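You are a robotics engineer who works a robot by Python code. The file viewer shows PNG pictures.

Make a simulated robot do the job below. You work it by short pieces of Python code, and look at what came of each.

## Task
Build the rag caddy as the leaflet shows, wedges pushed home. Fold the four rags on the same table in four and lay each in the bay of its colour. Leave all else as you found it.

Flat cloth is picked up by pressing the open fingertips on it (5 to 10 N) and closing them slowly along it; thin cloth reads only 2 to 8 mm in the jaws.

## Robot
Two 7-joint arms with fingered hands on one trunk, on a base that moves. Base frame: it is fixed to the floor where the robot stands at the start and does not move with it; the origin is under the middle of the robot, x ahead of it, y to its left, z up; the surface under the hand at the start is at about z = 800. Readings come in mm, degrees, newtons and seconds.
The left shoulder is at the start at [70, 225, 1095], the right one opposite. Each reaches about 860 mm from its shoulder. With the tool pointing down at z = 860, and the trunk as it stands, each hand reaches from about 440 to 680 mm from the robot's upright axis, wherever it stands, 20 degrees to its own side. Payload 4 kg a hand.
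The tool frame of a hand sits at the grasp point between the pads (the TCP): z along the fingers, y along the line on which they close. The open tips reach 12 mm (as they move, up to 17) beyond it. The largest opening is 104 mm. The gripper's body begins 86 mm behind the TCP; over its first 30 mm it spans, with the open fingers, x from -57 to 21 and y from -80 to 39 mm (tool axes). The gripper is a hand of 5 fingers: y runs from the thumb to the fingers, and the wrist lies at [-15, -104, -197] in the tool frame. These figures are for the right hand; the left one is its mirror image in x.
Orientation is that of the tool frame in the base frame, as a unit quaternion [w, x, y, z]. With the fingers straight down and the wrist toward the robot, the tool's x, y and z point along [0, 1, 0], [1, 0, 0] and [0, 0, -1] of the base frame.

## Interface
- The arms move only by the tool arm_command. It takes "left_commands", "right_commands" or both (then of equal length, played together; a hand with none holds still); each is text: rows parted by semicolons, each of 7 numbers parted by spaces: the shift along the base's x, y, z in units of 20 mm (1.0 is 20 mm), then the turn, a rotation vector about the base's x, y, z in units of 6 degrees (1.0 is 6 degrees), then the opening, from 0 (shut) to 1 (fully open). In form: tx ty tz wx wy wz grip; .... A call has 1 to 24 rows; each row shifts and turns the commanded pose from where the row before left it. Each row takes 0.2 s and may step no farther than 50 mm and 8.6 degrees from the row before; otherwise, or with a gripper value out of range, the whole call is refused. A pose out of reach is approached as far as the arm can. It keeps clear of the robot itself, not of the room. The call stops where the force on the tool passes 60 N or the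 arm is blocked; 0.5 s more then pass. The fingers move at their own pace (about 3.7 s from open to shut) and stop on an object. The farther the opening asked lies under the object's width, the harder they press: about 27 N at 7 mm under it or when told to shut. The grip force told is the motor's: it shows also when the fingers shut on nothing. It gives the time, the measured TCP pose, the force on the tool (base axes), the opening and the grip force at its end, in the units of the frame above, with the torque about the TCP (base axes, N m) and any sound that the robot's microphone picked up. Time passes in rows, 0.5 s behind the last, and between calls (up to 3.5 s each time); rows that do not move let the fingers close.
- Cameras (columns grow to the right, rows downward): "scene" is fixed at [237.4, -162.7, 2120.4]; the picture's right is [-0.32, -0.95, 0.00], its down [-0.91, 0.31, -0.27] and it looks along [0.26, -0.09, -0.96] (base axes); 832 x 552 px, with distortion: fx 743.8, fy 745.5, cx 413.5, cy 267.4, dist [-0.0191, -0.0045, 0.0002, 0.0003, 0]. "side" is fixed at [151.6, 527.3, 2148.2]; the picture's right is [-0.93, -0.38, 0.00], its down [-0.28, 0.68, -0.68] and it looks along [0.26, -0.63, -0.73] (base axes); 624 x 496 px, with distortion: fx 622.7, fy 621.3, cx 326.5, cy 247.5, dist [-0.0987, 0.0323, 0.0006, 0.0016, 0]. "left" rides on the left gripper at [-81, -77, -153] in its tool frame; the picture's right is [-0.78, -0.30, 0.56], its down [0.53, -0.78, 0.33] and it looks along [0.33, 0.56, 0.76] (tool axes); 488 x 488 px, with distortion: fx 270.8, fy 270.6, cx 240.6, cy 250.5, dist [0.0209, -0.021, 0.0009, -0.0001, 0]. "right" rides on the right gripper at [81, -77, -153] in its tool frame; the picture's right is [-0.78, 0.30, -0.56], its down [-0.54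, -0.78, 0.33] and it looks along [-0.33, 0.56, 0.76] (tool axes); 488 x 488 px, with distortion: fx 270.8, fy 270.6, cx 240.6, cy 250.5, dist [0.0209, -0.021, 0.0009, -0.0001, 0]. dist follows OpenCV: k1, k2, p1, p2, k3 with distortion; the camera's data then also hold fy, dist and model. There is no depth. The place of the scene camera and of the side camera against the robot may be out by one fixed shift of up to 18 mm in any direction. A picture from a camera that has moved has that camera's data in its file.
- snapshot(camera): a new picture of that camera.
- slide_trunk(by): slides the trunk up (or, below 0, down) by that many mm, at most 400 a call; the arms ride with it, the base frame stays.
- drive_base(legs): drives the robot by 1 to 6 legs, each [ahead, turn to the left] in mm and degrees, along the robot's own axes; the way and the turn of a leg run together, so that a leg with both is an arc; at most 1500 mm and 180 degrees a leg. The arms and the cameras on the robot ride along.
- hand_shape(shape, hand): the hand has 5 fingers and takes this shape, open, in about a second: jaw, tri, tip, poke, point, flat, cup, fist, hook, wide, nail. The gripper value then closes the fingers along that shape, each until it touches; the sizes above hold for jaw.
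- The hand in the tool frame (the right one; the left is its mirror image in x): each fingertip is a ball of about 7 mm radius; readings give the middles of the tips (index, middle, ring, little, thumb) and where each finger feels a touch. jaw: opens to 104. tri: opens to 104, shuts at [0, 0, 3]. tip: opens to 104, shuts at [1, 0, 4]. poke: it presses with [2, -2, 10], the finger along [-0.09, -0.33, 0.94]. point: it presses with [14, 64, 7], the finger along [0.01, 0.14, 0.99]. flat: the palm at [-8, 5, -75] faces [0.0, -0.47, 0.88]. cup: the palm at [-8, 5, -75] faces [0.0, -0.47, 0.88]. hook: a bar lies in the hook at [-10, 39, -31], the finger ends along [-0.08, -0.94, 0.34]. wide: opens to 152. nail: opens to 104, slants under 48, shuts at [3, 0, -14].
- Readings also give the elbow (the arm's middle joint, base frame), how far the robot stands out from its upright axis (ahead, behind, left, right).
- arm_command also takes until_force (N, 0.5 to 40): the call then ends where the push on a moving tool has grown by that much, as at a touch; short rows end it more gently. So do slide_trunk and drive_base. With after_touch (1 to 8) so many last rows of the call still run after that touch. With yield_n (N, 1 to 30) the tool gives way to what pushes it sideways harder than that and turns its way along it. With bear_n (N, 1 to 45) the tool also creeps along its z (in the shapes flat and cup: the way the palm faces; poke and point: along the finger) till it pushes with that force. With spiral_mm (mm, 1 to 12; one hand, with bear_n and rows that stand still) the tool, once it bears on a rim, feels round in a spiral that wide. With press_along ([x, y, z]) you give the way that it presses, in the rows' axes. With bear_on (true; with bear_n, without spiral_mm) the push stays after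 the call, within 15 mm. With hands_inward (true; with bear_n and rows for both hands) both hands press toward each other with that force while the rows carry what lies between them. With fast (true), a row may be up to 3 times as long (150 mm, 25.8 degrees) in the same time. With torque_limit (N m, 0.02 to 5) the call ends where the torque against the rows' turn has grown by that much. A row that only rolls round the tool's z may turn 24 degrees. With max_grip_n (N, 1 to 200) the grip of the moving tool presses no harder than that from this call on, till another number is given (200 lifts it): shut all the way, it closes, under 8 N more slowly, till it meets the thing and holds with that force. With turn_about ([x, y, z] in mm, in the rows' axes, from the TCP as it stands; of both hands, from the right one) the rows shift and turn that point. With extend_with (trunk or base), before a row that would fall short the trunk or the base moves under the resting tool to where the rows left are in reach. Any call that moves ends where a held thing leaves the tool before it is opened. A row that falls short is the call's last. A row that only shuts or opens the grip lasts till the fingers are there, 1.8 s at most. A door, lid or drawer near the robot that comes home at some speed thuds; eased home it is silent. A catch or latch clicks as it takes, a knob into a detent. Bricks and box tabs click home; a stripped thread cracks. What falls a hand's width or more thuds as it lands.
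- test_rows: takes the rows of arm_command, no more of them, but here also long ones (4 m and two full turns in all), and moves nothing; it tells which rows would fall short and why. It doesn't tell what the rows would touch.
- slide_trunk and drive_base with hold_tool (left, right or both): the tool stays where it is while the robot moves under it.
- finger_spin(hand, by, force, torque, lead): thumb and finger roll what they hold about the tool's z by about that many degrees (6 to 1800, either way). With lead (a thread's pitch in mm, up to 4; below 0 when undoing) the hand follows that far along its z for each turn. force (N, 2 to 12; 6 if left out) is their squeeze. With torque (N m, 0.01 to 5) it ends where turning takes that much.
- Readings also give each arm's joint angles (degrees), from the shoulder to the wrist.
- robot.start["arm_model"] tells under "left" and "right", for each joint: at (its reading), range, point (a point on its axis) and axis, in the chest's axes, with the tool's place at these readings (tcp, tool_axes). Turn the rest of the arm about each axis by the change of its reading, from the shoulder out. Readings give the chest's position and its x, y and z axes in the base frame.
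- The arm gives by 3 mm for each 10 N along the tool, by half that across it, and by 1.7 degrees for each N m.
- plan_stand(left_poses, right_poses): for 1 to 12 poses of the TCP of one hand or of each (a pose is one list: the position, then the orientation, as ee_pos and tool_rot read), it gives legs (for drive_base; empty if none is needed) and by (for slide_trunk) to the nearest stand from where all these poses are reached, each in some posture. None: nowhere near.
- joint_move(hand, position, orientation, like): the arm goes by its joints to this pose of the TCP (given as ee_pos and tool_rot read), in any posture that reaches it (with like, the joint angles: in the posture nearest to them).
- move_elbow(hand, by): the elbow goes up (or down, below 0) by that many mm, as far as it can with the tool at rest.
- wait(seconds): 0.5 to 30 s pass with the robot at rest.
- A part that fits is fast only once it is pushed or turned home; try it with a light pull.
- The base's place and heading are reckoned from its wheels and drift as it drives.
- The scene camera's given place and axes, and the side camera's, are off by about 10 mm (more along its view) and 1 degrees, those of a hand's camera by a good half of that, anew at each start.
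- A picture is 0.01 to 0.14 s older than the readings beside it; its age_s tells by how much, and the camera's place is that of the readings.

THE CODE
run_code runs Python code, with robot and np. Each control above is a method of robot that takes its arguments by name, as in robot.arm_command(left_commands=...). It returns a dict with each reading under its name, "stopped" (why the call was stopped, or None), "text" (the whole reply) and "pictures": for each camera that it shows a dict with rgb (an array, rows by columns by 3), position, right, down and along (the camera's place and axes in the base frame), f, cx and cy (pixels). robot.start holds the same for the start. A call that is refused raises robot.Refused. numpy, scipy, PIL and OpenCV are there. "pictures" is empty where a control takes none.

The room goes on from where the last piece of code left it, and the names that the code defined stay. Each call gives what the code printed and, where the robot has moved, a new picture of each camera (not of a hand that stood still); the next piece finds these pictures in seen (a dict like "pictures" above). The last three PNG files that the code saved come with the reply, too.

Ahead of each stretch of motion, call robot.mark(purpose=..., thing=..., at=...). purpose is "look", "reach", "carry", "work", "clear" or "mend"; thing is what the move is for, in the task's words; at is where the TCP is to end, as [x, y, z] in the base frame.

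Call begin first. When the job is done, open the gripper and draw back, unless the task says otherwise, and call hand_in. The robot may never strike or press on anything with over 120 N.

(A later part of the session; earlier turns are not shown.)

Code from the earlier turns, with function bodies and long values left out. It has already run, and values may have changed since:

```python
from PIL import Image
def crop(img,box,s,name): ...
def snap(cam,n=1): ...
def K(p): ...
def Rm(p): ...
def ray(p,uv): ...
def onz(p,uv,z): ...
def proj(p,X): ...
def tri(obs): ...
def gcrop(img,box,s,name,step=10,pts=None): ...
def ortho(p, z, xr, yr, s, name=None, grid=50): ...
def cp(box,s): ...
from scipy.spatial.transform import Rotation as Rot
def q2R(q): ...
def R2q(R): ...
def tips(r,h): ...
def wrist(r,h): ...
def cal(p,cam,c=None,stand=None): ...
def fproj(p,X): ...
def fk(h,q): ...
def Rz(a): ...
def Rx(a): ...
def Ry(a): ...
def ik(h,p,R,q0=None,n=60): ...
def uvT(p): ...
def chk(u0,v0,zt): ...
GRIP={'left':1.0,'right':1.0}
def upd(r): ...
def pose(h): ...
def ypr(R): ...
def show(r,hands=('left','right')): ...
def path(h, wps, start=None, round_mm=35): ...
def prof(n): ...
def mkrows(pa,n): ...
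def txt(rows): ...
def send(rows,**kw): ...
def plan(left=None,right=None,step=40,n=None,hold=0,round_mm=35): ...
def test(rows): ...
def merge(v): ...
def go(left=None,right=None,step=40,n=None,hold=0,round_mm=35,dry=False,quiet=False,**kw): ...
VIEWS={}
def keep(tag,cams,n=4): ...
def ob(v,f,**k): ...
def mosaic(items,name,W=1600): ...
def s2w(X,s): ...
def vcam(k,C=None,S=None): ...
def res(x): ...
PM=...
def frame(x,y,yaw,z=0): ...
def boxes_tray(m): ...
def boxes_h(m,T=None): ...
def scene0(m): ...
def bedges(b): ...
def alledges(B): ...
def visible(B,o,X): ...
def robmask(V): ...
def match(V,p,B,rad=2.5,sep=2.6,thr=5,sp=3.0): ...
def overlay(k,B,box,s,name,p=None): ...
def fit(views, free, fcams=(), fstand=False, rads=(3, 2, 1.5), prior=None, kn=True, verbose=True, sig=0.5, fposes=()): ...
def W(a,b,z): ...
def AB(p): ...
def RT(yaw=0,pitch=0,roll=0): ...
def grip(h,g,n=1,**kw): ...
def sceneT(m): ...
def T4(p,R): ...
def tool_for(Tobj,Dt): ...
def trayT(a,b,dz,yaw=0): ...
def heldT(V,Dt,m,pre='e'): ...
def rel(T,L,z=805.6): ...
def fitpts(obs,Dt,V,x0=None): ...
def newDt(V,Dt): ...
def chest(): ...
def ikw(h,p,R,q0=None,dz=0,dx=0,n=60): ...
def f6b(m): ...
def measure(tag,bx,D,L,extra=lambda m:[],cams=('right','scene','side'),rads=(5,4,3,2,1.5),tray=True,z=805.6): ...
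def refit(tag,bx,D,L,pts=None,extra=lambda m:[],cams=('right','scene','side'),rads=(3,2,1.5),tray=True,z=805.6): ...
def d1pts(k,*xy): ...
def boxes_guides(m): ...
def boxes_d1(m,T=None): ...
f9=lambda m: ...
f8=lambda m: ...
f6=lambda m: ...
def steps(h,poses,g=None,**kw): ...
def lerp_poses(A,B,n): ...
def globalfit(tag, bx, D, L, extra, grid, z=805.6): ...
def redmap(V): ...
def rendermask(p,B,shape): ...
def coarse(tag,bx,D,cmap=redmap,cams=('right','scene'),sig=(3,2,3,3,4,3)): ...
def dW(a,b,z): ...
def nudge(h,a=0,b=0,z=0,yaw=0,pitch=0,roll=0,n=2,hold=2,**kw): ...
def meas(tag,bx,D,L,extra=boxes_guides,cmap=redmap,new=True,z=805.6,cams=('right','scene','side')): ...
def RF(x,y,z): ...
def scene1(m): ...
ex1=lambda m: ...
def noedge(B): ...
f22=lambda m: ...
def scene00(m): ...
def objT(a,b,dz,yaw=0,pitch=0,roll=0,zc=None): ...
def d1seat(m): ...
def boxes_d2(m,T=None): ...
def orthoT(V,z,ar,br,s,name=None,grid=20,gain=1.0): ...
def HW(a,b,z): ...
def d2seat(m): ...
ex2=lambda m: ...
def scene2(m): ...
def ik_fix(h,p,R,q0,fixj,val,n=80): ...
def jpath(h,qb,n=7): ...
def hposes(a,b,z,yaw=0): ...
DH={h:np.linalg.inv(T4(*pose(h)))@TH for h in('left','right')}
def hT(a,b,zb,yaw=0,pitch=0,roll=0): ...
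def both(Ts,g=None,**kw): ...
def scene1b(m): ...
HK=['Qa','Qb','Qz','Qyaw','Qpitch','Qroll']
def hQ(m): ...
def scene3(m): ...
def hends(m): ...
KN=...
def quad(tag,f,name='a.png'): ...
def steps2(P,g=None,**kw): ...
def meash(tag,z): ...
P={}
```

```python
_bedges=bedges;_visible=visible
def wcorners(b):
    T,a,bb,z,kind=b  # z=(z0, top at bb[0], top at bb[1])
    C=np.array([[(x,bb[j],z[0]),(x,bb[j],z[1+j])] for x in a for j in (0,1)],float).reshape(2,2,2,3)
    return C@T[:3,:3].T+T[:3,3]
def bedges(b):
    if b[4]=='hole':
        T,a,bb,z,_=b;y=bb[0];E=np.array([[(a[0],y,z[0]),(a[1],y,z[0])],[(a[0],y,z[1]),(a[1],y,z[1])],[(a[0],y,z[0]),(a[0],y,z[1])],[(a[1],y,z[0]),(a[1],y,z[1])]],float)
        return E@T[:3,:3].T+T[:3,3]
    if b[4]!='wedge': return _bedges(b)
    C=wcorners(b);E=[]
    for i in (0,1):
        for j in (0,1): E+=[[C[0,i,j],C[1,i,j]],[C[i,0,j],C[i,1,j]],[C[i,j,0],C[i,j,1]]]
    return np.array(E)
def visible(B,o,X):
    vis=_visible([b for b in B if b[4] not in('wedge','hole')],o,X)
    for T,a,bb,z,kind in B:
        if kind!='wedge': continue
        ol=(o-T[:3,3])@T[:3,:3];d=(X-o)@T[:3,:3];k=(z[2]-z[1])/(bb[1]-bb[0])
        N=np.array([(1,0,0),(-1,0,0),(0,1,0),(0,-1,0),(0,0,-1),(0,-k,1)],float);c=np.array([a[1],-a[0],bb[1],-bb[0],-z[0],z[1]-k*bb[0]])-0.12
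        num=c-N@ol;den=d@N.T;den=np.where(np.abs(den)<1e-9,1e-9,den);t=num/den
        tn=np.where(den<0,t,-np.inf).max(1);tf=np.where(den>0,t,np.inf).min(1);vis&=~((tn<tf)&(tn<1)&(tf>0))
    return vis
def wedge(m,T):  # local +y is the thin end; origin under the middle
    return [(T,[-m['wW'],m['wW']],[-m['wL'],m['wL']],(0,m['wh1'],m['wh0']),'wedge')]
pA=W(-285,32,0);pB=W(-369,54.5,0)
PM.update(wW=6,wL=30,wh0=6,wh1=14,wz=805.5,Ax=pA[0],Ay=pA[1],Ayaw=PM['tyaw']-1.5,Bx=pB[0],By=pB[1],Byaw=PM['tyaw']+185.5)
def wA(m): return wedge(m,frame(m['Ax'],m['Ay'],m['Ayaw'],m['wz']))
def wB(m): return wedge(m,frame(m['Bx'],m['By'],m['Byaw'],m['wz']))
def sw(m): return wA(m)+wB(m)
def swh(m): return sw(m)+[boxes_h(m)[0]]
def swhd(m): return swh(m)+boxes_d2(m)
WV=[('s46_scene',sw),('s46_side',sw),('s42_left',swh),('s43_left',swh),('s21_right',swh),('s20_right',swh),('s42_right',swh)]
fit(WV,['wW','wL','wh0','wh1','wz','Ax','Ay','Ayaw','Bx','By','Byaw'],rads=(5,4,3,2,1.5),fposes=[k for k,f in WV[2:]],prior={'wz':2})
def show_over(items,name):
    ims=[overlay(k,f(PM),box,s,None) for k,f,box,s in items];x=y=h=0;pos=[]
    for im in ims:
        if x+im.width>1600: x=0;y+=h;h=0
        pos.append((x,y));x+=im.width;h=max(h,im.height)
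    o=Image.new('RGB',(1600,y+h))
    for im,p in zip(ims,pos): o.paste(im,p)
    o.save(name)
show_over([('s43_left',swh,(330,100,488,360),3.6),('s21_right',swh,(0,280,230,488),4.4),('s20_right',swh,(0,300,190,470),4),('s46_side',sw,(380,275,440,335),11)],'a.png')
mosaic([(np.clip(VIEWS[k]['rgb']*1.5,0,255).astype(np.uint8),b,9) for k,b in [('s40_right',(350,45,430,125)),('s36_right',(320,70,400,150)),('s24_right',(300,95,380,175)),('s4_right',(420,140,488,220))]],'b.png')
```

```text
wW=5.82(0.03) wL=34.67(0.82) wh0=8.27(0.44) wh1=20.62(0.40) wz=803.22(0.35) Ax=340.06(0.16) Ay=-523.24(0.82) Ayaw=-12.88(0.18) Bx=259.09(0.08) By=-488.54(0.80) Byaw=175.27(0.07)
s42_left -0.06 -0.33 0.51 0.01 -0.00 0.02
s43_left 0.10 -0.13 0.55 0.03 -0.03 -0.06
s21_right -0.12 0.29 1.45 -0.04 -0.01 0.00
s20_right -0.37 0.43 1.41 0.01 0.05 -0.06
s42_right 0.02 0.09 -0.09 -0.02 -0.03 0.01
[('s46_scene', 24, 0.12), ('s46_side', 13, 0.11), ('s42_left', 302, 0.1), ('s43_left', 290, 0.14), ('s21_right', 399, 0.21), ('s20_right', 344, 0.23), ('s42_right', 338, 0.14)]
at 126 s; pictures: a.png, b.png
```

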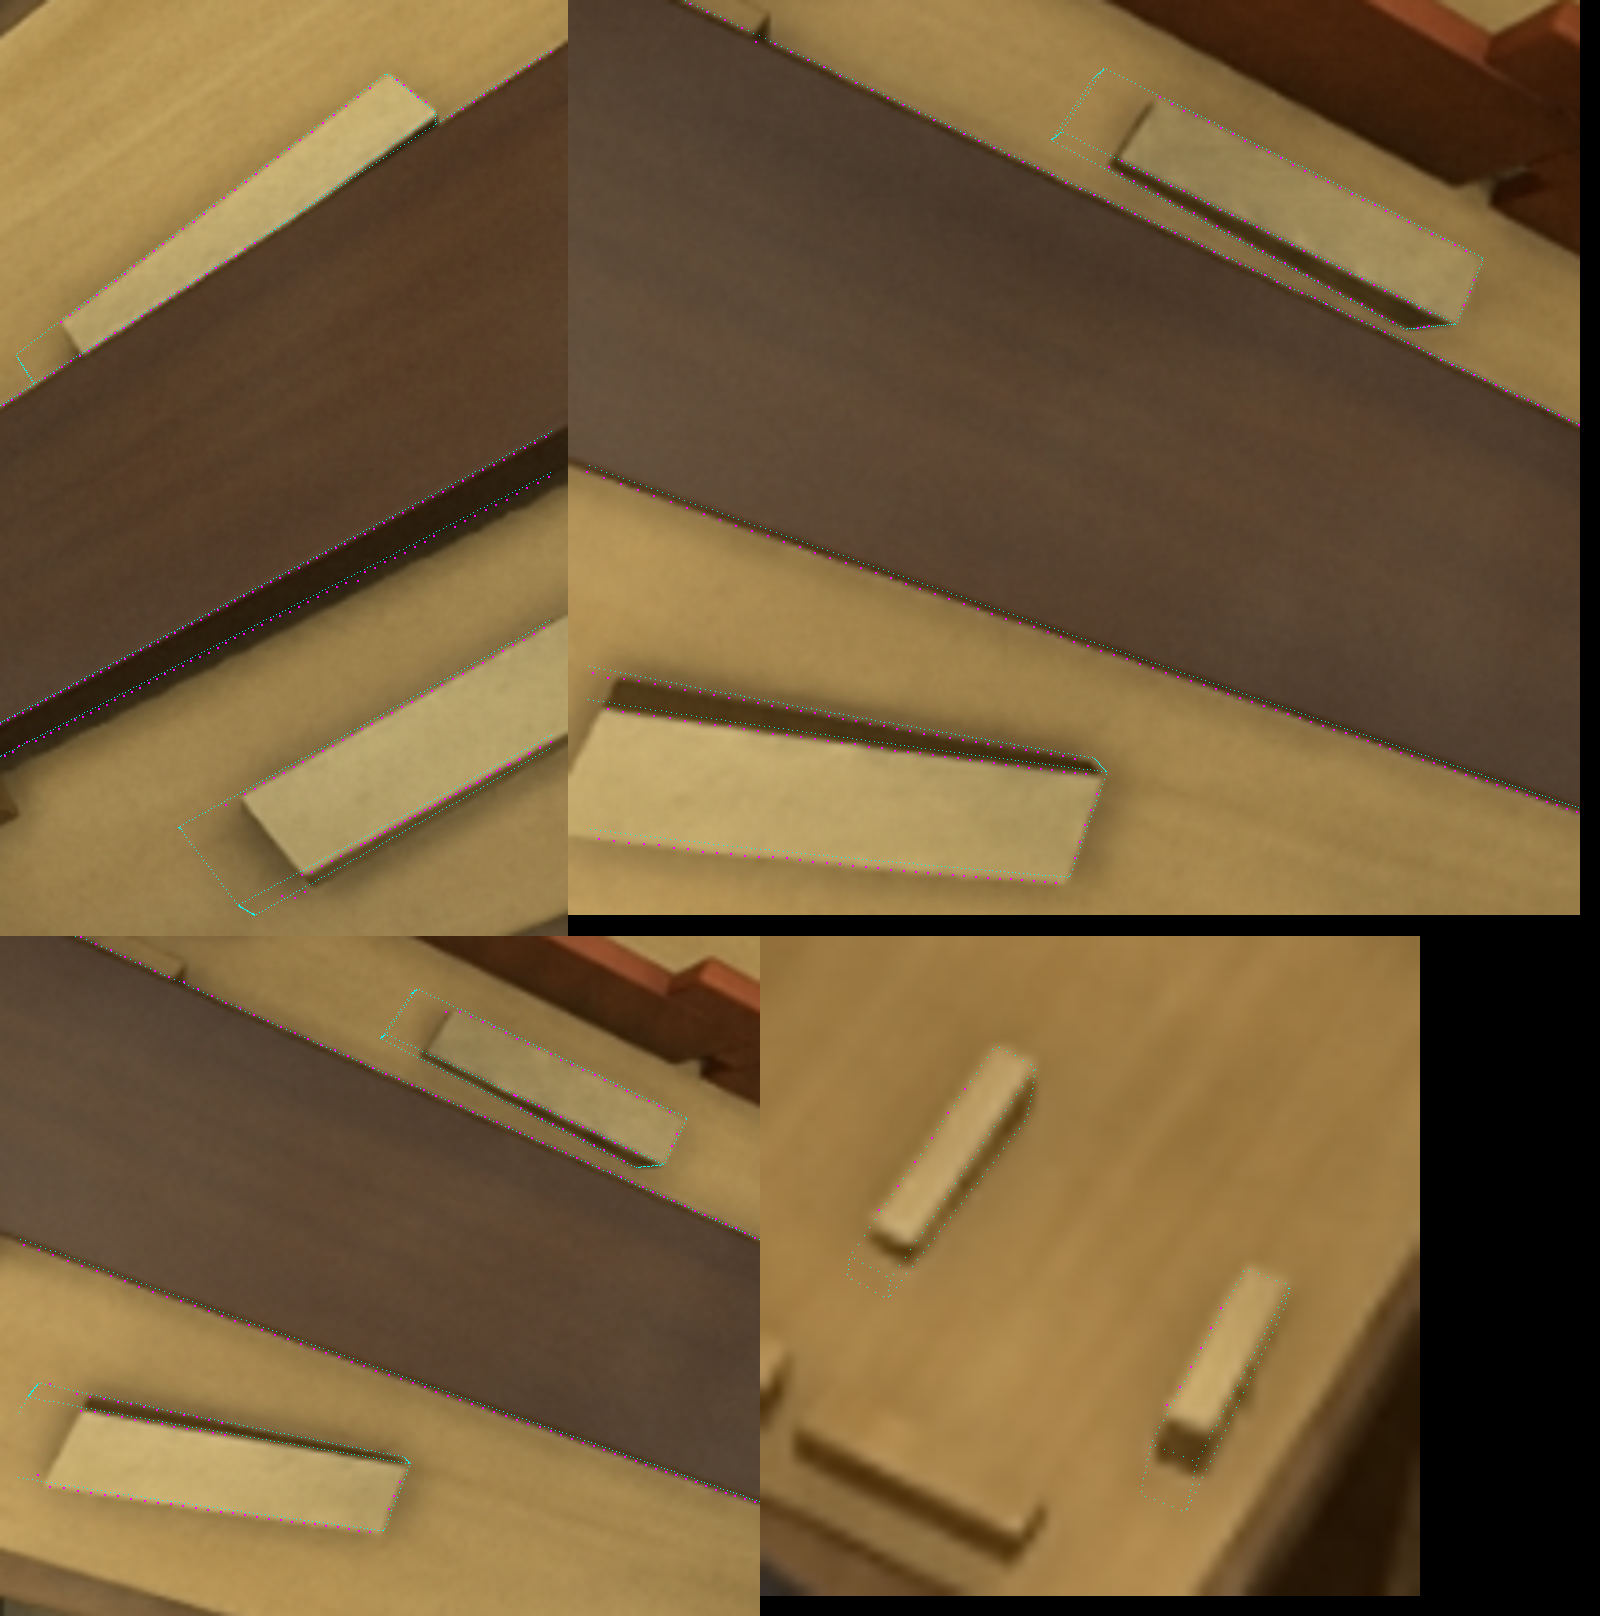

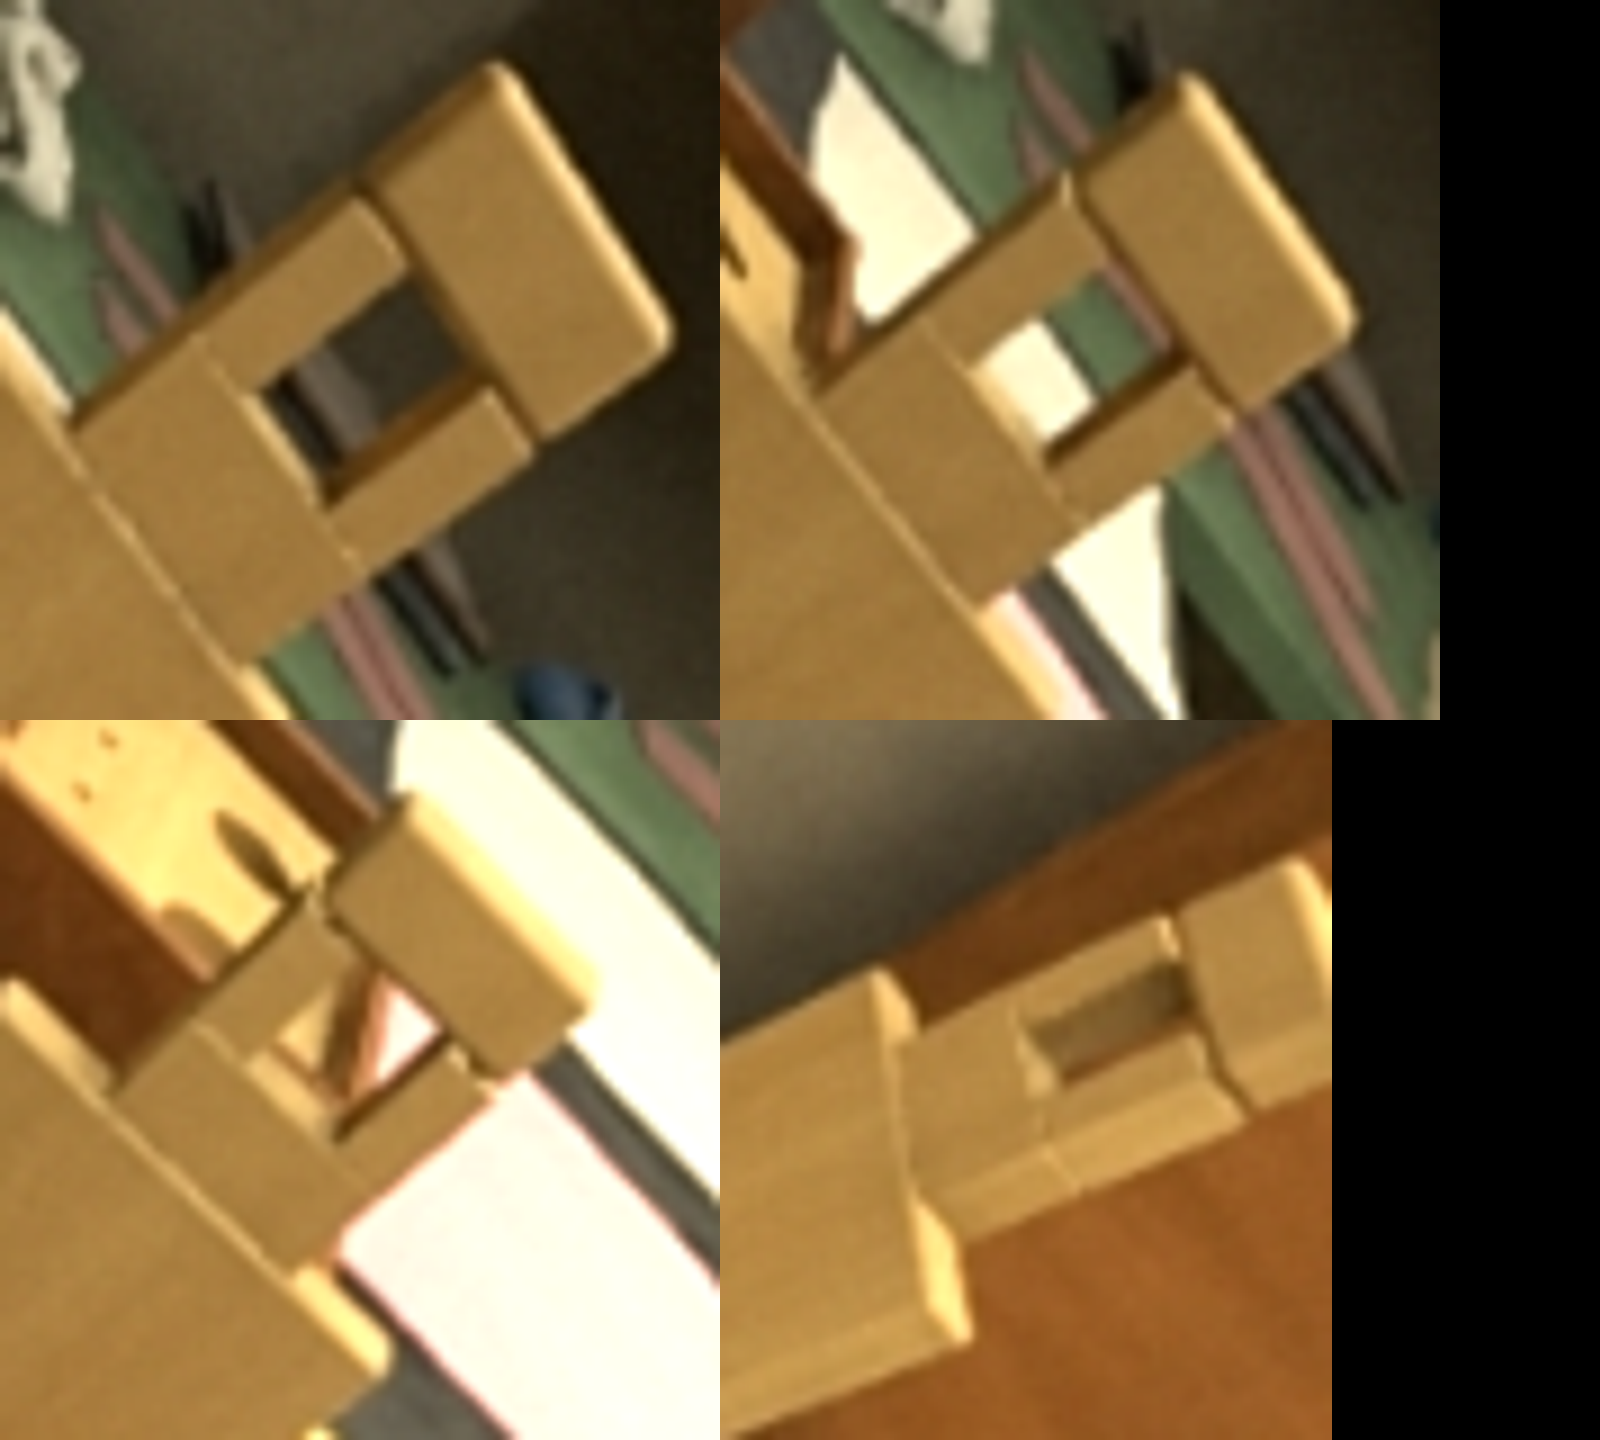

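```python
import inspect
keep('s47',['scene','side','left','right'],6)
from PIL import Image
Image.fromarray(VIEWS['s47_scene']['rgb']).resize((1664,1104),Image.LANCZOS).save('a.png')
Image.fromarray(VIEWS['s47_side']['rgb']).resize((1248,992),Image.LANCZOS).save('b.png')
Image.fromarray(np.hstack([VIEWS['s47_left']['rgb'],VIEWS['s47_right']['rgb']])).resize((1952,976),Image.LANCZOS).save('c.png')
print(list(VIEWS))
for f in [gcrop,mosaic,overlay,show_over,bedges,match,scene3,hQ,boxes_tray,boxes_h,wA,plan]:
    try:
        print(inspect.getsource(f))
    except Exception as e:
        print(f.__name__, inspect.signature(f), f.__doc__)
```

```text
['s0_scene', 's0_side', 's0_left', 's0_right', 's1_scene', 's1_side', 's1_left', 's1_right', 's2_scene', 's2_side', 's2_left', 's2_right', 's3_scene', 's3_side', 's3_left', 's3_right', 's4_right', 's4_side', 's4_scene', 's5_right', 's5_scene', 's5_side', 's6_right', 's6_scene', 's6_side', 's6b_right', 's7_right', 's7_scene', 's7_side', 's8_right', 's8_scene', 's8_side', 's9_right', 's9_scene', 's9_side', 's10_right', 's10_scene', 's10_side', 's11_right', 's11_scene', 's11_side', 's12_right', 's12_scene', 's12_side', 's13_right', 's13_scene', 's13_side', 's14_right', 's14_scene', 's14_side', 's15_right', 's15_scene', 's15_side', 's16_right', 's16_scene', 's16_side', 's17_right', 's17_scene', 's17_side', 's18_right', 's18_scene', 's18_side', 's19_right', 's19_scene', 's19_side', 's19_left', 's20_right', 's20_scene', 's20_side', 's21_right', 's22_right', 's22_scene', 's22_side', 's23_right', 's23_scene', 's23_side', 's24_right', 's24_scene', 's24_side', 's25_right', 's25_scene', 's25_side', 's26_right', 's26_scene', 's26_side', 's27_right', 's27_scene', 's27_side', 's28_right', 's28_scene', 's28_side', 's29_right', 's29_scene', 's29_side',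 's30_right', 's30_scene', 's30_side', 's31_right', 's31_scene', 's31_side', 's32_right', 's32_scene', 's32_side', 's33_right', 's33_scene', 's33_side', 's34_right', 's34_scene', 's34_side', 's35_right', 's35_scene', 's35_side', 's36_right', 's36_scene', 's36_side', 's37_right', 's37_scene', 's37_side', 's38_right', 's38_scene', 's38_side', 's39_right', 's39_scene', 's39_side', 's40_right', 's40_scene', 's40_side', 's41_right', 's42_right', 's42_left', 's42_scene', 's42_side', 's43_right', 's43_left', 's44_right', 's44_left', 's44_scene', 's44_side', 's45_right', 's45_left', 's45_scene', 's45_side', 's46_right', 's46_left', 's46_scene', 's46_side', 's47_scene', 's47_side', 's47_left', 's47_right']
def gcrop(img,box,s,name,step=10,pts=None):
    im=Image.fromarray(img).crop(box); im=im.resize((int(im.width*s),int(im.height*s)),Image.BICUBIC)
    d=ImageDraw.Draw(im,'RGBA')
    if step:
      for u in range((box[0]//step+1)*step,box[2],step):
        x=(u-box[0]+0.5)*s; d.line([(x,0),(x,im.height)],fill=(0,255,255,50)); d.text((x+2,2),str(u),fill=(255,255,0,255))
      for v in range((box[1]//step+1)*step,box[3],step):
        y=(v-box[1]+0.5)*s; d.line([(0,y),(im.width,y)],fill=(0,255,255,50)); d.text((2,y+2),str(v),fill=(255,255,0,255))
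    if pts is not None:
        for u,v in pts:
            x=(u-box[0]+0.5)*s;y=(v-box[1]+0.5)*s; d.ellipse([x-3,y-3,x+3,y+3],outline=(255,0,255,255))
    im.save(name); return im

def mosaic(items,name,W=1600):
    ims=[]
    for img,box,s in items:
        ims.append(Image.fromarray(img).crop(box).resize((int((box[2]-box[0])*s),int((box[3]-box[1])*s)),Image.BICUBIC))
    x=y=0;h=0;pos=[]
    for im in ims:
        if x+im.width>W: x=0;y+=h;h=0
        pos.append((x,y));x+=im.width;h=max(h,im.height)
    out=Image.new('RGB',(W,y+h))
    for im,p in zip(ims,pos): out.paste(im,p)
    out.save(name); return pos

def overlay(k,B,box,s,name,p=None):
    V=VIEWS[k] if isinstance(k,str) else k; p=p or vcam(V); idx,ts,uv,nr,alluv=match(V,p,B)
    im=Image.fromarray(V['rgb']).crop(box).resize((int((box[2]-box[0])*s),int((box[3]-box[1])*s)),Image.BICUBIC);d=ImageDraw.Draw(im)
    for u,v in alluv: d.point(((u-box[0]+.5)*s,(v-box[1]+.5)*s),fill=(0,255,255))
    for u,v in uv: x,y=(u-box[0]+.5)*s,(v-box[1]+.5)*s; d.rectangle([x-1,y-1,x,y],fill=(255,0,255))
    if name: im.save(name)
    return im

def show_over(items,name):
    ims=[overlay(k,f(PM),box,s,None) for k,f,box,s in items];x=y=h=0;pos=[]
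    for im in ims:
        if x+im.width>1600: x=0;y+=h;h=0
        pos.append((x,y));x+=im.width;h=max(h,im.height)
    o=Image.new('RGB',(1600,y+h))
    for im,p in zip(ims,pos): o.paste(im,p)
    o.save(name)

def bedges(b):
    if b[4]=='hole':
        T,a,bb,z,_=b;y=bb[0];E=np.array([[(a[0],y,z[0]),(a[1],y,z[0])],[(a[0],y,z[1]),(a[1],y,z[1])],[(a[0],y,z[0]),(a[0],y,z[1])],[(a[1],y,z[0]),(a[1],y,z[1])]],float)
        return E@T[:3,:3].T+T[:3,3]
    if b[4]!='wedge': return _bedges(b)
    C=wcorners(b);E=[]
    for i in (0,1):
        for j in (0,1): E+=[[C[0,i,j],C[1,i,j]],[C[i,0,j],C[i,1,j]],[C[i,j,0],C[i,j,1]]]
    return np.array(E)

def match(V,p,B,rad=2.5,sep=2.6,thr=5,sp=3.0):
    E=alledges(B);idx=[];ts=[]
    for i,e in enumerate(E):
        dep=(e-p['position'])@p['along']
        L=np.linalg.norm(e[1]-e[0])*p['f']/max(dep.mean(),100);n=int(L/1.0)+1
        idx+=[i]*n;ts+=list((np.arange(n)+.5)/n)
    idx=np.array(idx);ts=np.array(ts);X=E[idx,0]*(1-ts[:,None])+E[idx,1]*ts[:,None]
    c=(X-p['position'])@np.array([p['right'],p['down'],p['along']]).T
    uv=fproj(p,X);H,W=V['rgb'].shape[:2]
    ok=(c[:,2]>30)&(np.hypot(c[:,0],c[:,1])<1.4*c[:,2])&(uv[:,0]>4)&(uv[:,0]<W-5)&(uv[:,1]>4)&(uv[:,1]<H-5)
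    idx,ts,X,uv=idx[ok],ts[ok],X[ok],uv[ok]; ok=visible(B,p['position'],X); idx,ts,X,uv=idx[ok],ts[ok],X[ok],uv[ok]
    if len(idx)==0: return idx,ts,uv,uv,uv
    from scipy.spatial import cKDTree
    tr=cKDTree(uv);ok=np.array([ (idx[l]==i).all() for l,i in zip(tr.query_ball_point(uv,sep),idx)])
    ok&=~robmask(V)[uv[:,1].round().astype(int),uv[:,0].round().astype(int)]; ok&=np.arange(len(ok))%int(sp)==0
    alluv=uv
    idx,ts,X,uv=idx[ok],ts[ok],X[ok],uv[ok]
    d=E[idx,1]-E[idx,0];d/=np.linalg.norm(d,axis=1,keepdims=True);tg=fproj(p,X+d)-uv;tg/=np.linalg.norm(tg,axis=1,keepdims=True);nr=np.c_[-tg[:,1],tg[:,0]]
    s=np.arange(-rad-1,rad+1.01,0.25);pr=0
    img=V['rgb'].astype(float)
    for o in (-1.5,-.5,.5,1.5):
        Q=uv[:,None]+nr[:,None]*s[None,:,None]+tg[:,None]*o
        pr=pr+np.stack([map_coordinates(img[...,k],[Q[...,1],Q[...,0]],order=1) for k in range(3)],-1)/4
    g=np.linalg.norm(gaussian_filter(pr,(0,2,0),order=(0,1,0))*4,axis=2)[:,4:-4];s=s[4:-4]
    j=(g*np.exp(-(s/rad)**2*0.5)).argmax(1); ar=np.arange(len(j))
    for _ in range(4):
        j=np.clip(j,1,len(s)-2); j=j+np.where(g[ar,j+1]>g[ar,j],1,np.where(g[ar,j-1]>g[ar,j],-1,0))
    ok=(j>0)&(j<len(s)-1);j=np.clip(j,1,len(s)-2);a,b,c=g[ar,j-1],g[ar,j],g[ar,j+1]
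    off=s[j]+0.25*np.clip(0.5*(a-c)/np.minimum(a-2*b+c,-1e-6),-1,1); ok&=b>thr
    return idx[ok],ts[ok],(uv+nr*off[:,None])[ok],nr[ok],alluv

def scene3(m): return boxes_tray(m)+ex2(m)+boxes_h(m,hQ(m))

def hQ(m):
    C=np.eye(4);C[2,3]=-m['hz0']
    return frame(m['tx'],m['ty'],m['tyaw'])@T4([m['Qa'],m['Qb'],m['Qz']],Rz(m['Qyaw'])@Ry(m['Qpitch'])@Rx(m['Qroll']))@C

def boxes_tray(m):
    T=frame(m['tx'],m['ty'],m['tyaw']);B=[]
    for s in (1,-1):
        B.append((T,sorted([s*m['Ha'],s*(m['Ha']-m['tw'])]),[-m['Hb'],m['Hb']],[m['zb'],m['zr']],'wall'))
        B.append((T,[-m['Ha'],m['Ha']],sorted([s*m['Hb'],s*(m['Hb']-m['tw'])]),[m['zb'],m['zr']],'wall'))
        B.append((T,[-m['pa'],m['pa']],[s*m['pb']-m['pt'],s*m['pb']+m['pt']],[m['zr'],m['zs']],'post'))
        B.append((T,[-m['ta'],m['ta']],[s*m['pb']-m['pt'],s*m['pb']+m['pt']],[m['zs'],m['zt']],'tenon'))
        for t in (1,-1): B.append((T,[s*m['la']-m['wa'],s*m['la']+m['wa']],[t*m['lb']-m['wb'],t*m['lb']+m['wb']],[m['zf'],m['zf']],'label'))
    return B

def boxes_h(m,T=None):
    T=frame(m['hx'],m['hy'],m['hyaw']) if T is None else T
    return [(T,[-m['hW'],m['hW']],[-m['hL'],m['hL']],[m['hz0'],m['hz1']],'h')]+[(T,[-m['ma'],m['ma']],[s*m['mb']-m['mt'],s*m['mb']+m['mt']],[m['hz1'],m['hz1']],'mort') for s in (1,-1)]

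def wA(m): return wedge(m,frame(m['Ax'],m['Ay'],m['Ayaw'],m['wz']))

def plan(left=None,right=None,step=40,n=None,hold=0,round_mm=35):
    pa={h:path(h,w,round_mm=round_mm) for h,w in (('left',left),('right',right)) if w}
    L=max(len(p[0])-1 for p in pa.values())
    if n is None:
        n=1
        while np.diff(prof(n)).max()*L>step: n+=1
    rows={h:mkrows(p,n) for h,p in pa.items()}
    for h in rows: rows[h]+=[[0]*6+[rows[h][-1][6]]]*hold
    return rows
at 126 s; pictures: a.png, b.png, c.png
```

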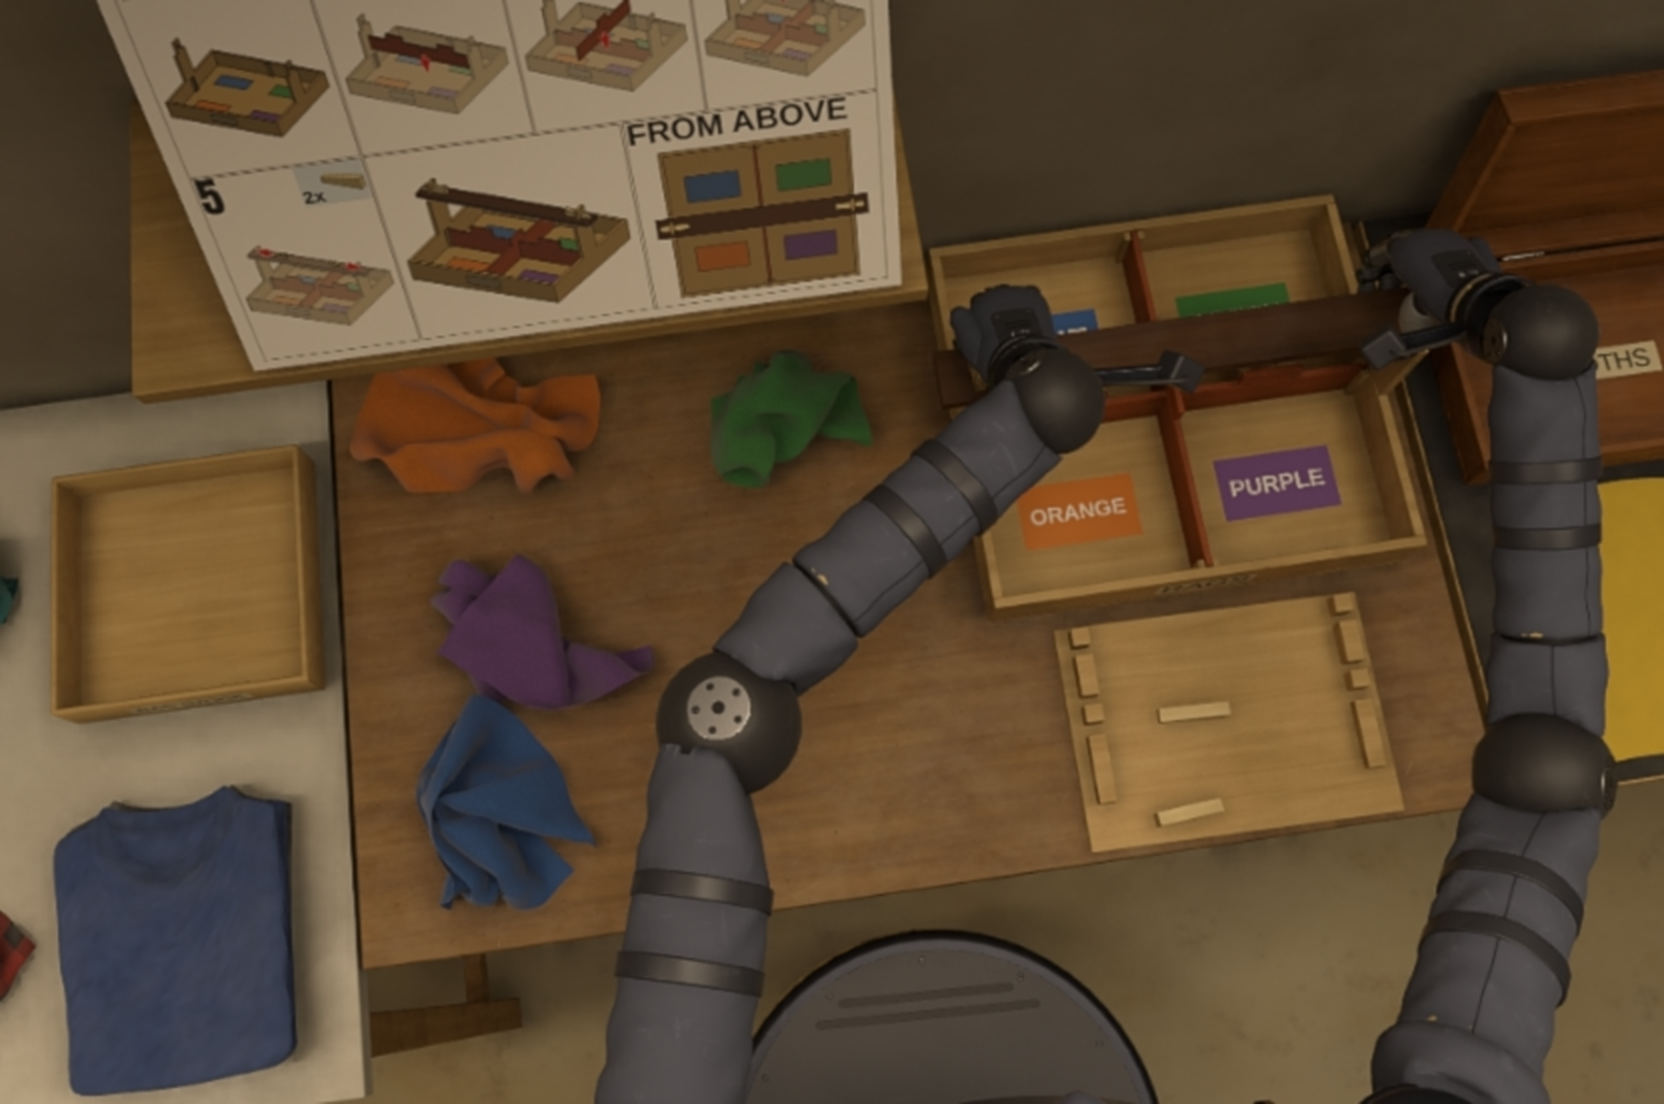

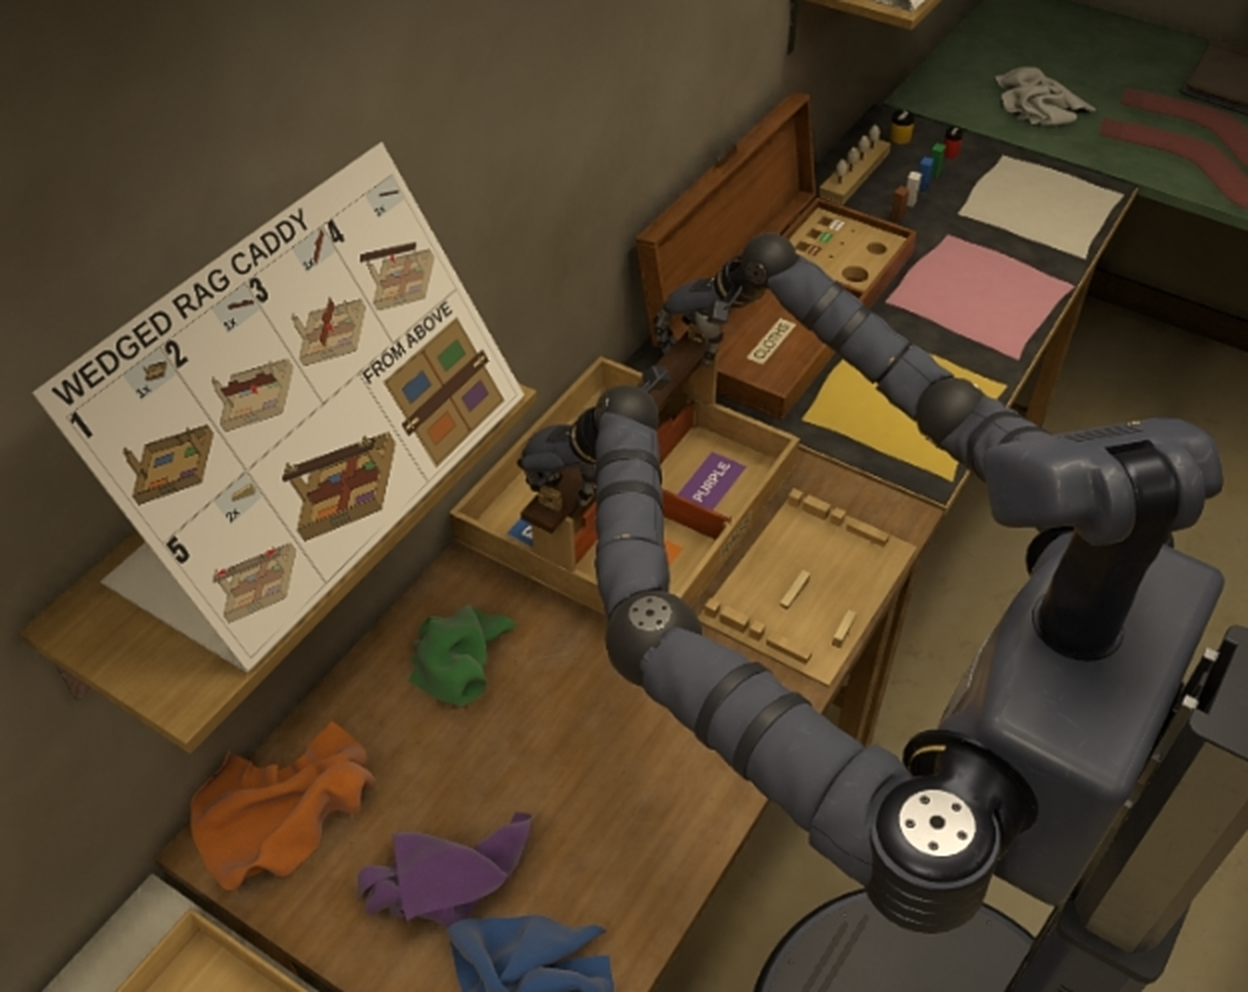

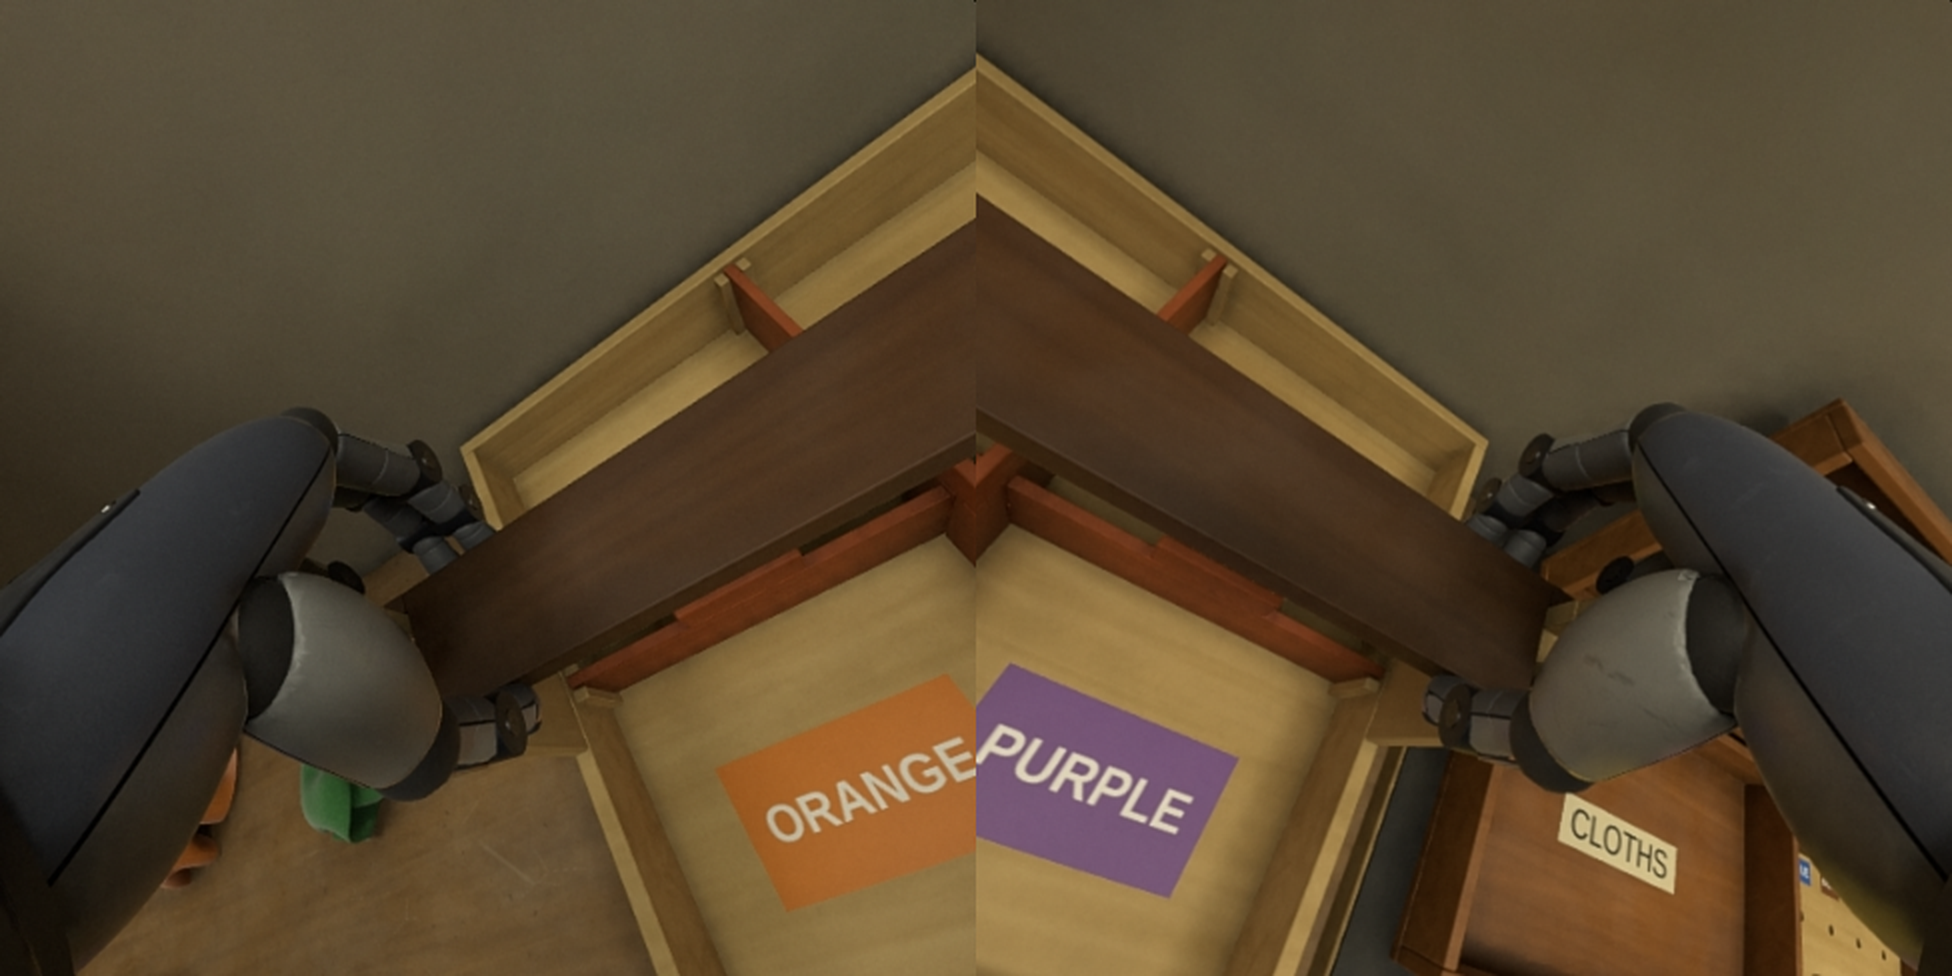

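```python
PM['wL']=30;PM['wh1']=19.5
d=dW(0,-5,0);PM['Ax']+=d[0];PM['Ay']+=d[1];PM['Bx']+=d[0];PM['By']+=d[1]
# which views see the wedges
for k,V in VIEWS.items():
    if V['cam'] in('left','right'):
        p=vcam(k)
        o=[]
        for X in ([PM['Ax'],PM['Ay'],812],[PM['Bx'],PM['By'],812]):
            X=np.array(X);dep=(X-p['position'])@p['along'];uv=fproj(p,X[None])[0]
            if dep>50 and 10<uv[0]<478 and 10<uv[1]<478: o.append((np.round(uv),round(np.linalg.norm(X-p['position']))))
            else: o.append(None)
        if o[0] or o[1]: print(k,o)
```

```text
s0_right [(array([158., 369.]), 404), (array([ 97., 432.]), 395)]
s3_right [(array([111., 343.]), 412), (array([ 54., 412.]), 408)]
s4_right [(array([ 75., 363.]), 230), None]
s5_right [(array([ 79., 365.]), 184), None]
s6_right [(array([262., 225.]), 300), None]
s6b_right [(array([262., 225.]), 300), None]
s7_right [(array([233., 261.]), 302), None]
s18_right [(array([ 24., 345.]), 336), None]
s19_right [(array([ 24., 345.]), 336), None]
s20_right [(array([138., 338.]), 294), (array([ 60., 433.]), 289)]
s21_right [(array([165., 328.]), 218), (array([ 65., 460.]), 211)]
s22_right [(array([350., 445.]), 466), None]
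s27_right [(array([375., 477.]), 437), None]
s29_right [(array([381., 466.]), 440), None]
s33_right [(array([386., 477.]), 429), None]
s34_right [(array([365., 473.]), 435), None]
s35_right [(array([373., 474.]), 432), None]
s36_right [(array([368., 472.]), 436), None]
s37_right [(array([370., 472.]), 437), None]
s38_right [(array([374., 472.]), 436), None]
s39_right [(array([379., 473.]), 433), None]
s40_right [(array([394., 476.]), 426), None]
s41_right [(array([343., 468.]), 451), None]
s42_left [(array([403., 219.]), 271), (array([455., 321.]), 246)]
s43_left [(array([394., 168.]), 206), (array([465., 300.]), 172)]
s44_left [(array([39., 75.]), 419), None]
at 126 s; pictures: none, as the robot has not moved
```

```python
vs=[('s42_left',sw),('s43_left',sw),('s47_scene',sw),('s47_side',sw),('s21_right',sw)]
fit(vs[:4],['Ax','Ay','Ayaw','Bx','By','Byaw'],rads=(4,3))
fit(vs[:4],['wW','wL','wh0','wh1','wz','Ax','Ay','Ayaw','Bx','By','Byaw'],rads=(2.5,2,1.5),prior={'wL':2,'wz':1})
def bx(k,X,r):
    u,v=fproj(vcam(k),np.array([X]))[0];return (int(u-r),int(v-r),int(u+r),int(v+r))
A=[PM['Ax'],PM['Ay'],812];B=[PM['Bx'],PM['By'],812]
show_over([('s43_left',sw,bx('s43_left',A,50),5),('s43_left',sw,bx('s43_left',B,50),5),('s42_left',sw,bx('s42_left',A,40),6.2),('s42_left',sw,bx('s42_left',B,40),6.2),('s21_right',sw,bx('s21_right',A,50),5),('s21_right',sw,bx('s21_right',B,50),5),('s47_scene',sw,bx('s47_scene',A,25),8),('s47_scene',sw,bx('s47_scene',B,25),8),('s47_side',sw,bx('s47_side',A,25),8),('s47_side',sw,bx('s47_side',B,25),8)],'a.png')
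print(AB(np.array(A)),AB(np.array(B)))
```

```text
Ax=339.38(0.05) Ay=-528.51(0.11) Ayaw=-13.32(0.18) Bx=258.10(0.12) By=-493.27(1.06) Byaw=175.42(0.12)
[('s42_left', 84, 0.23), ('s43_left', 123, 0.25), ('s47_scene', 22, 0.22), ('s47_side', 11, 0.19)]
wW=5.87(0.03) wL=29.90(0.66) wh0=9.13(0.93) wh1=20.44(0.65) wz=803.21(0.61) Ax=338.89(0.24) Ay=-528.12(0.71) Ayaw=-13.34(0.56) Bx=258.00(0.08) By=-492.87(0.66) Byaw=175.35(0.16)
[('s42_left', 80, 0.1), ('s43_left', 136, 0.13), ('s47_scene', 22, 0.19), ('s47_side', 10, 0.18)]
[-284.3   31.   812. ] [-369.9   52.4  812. ]
at 126 s; pictures: a.png
```

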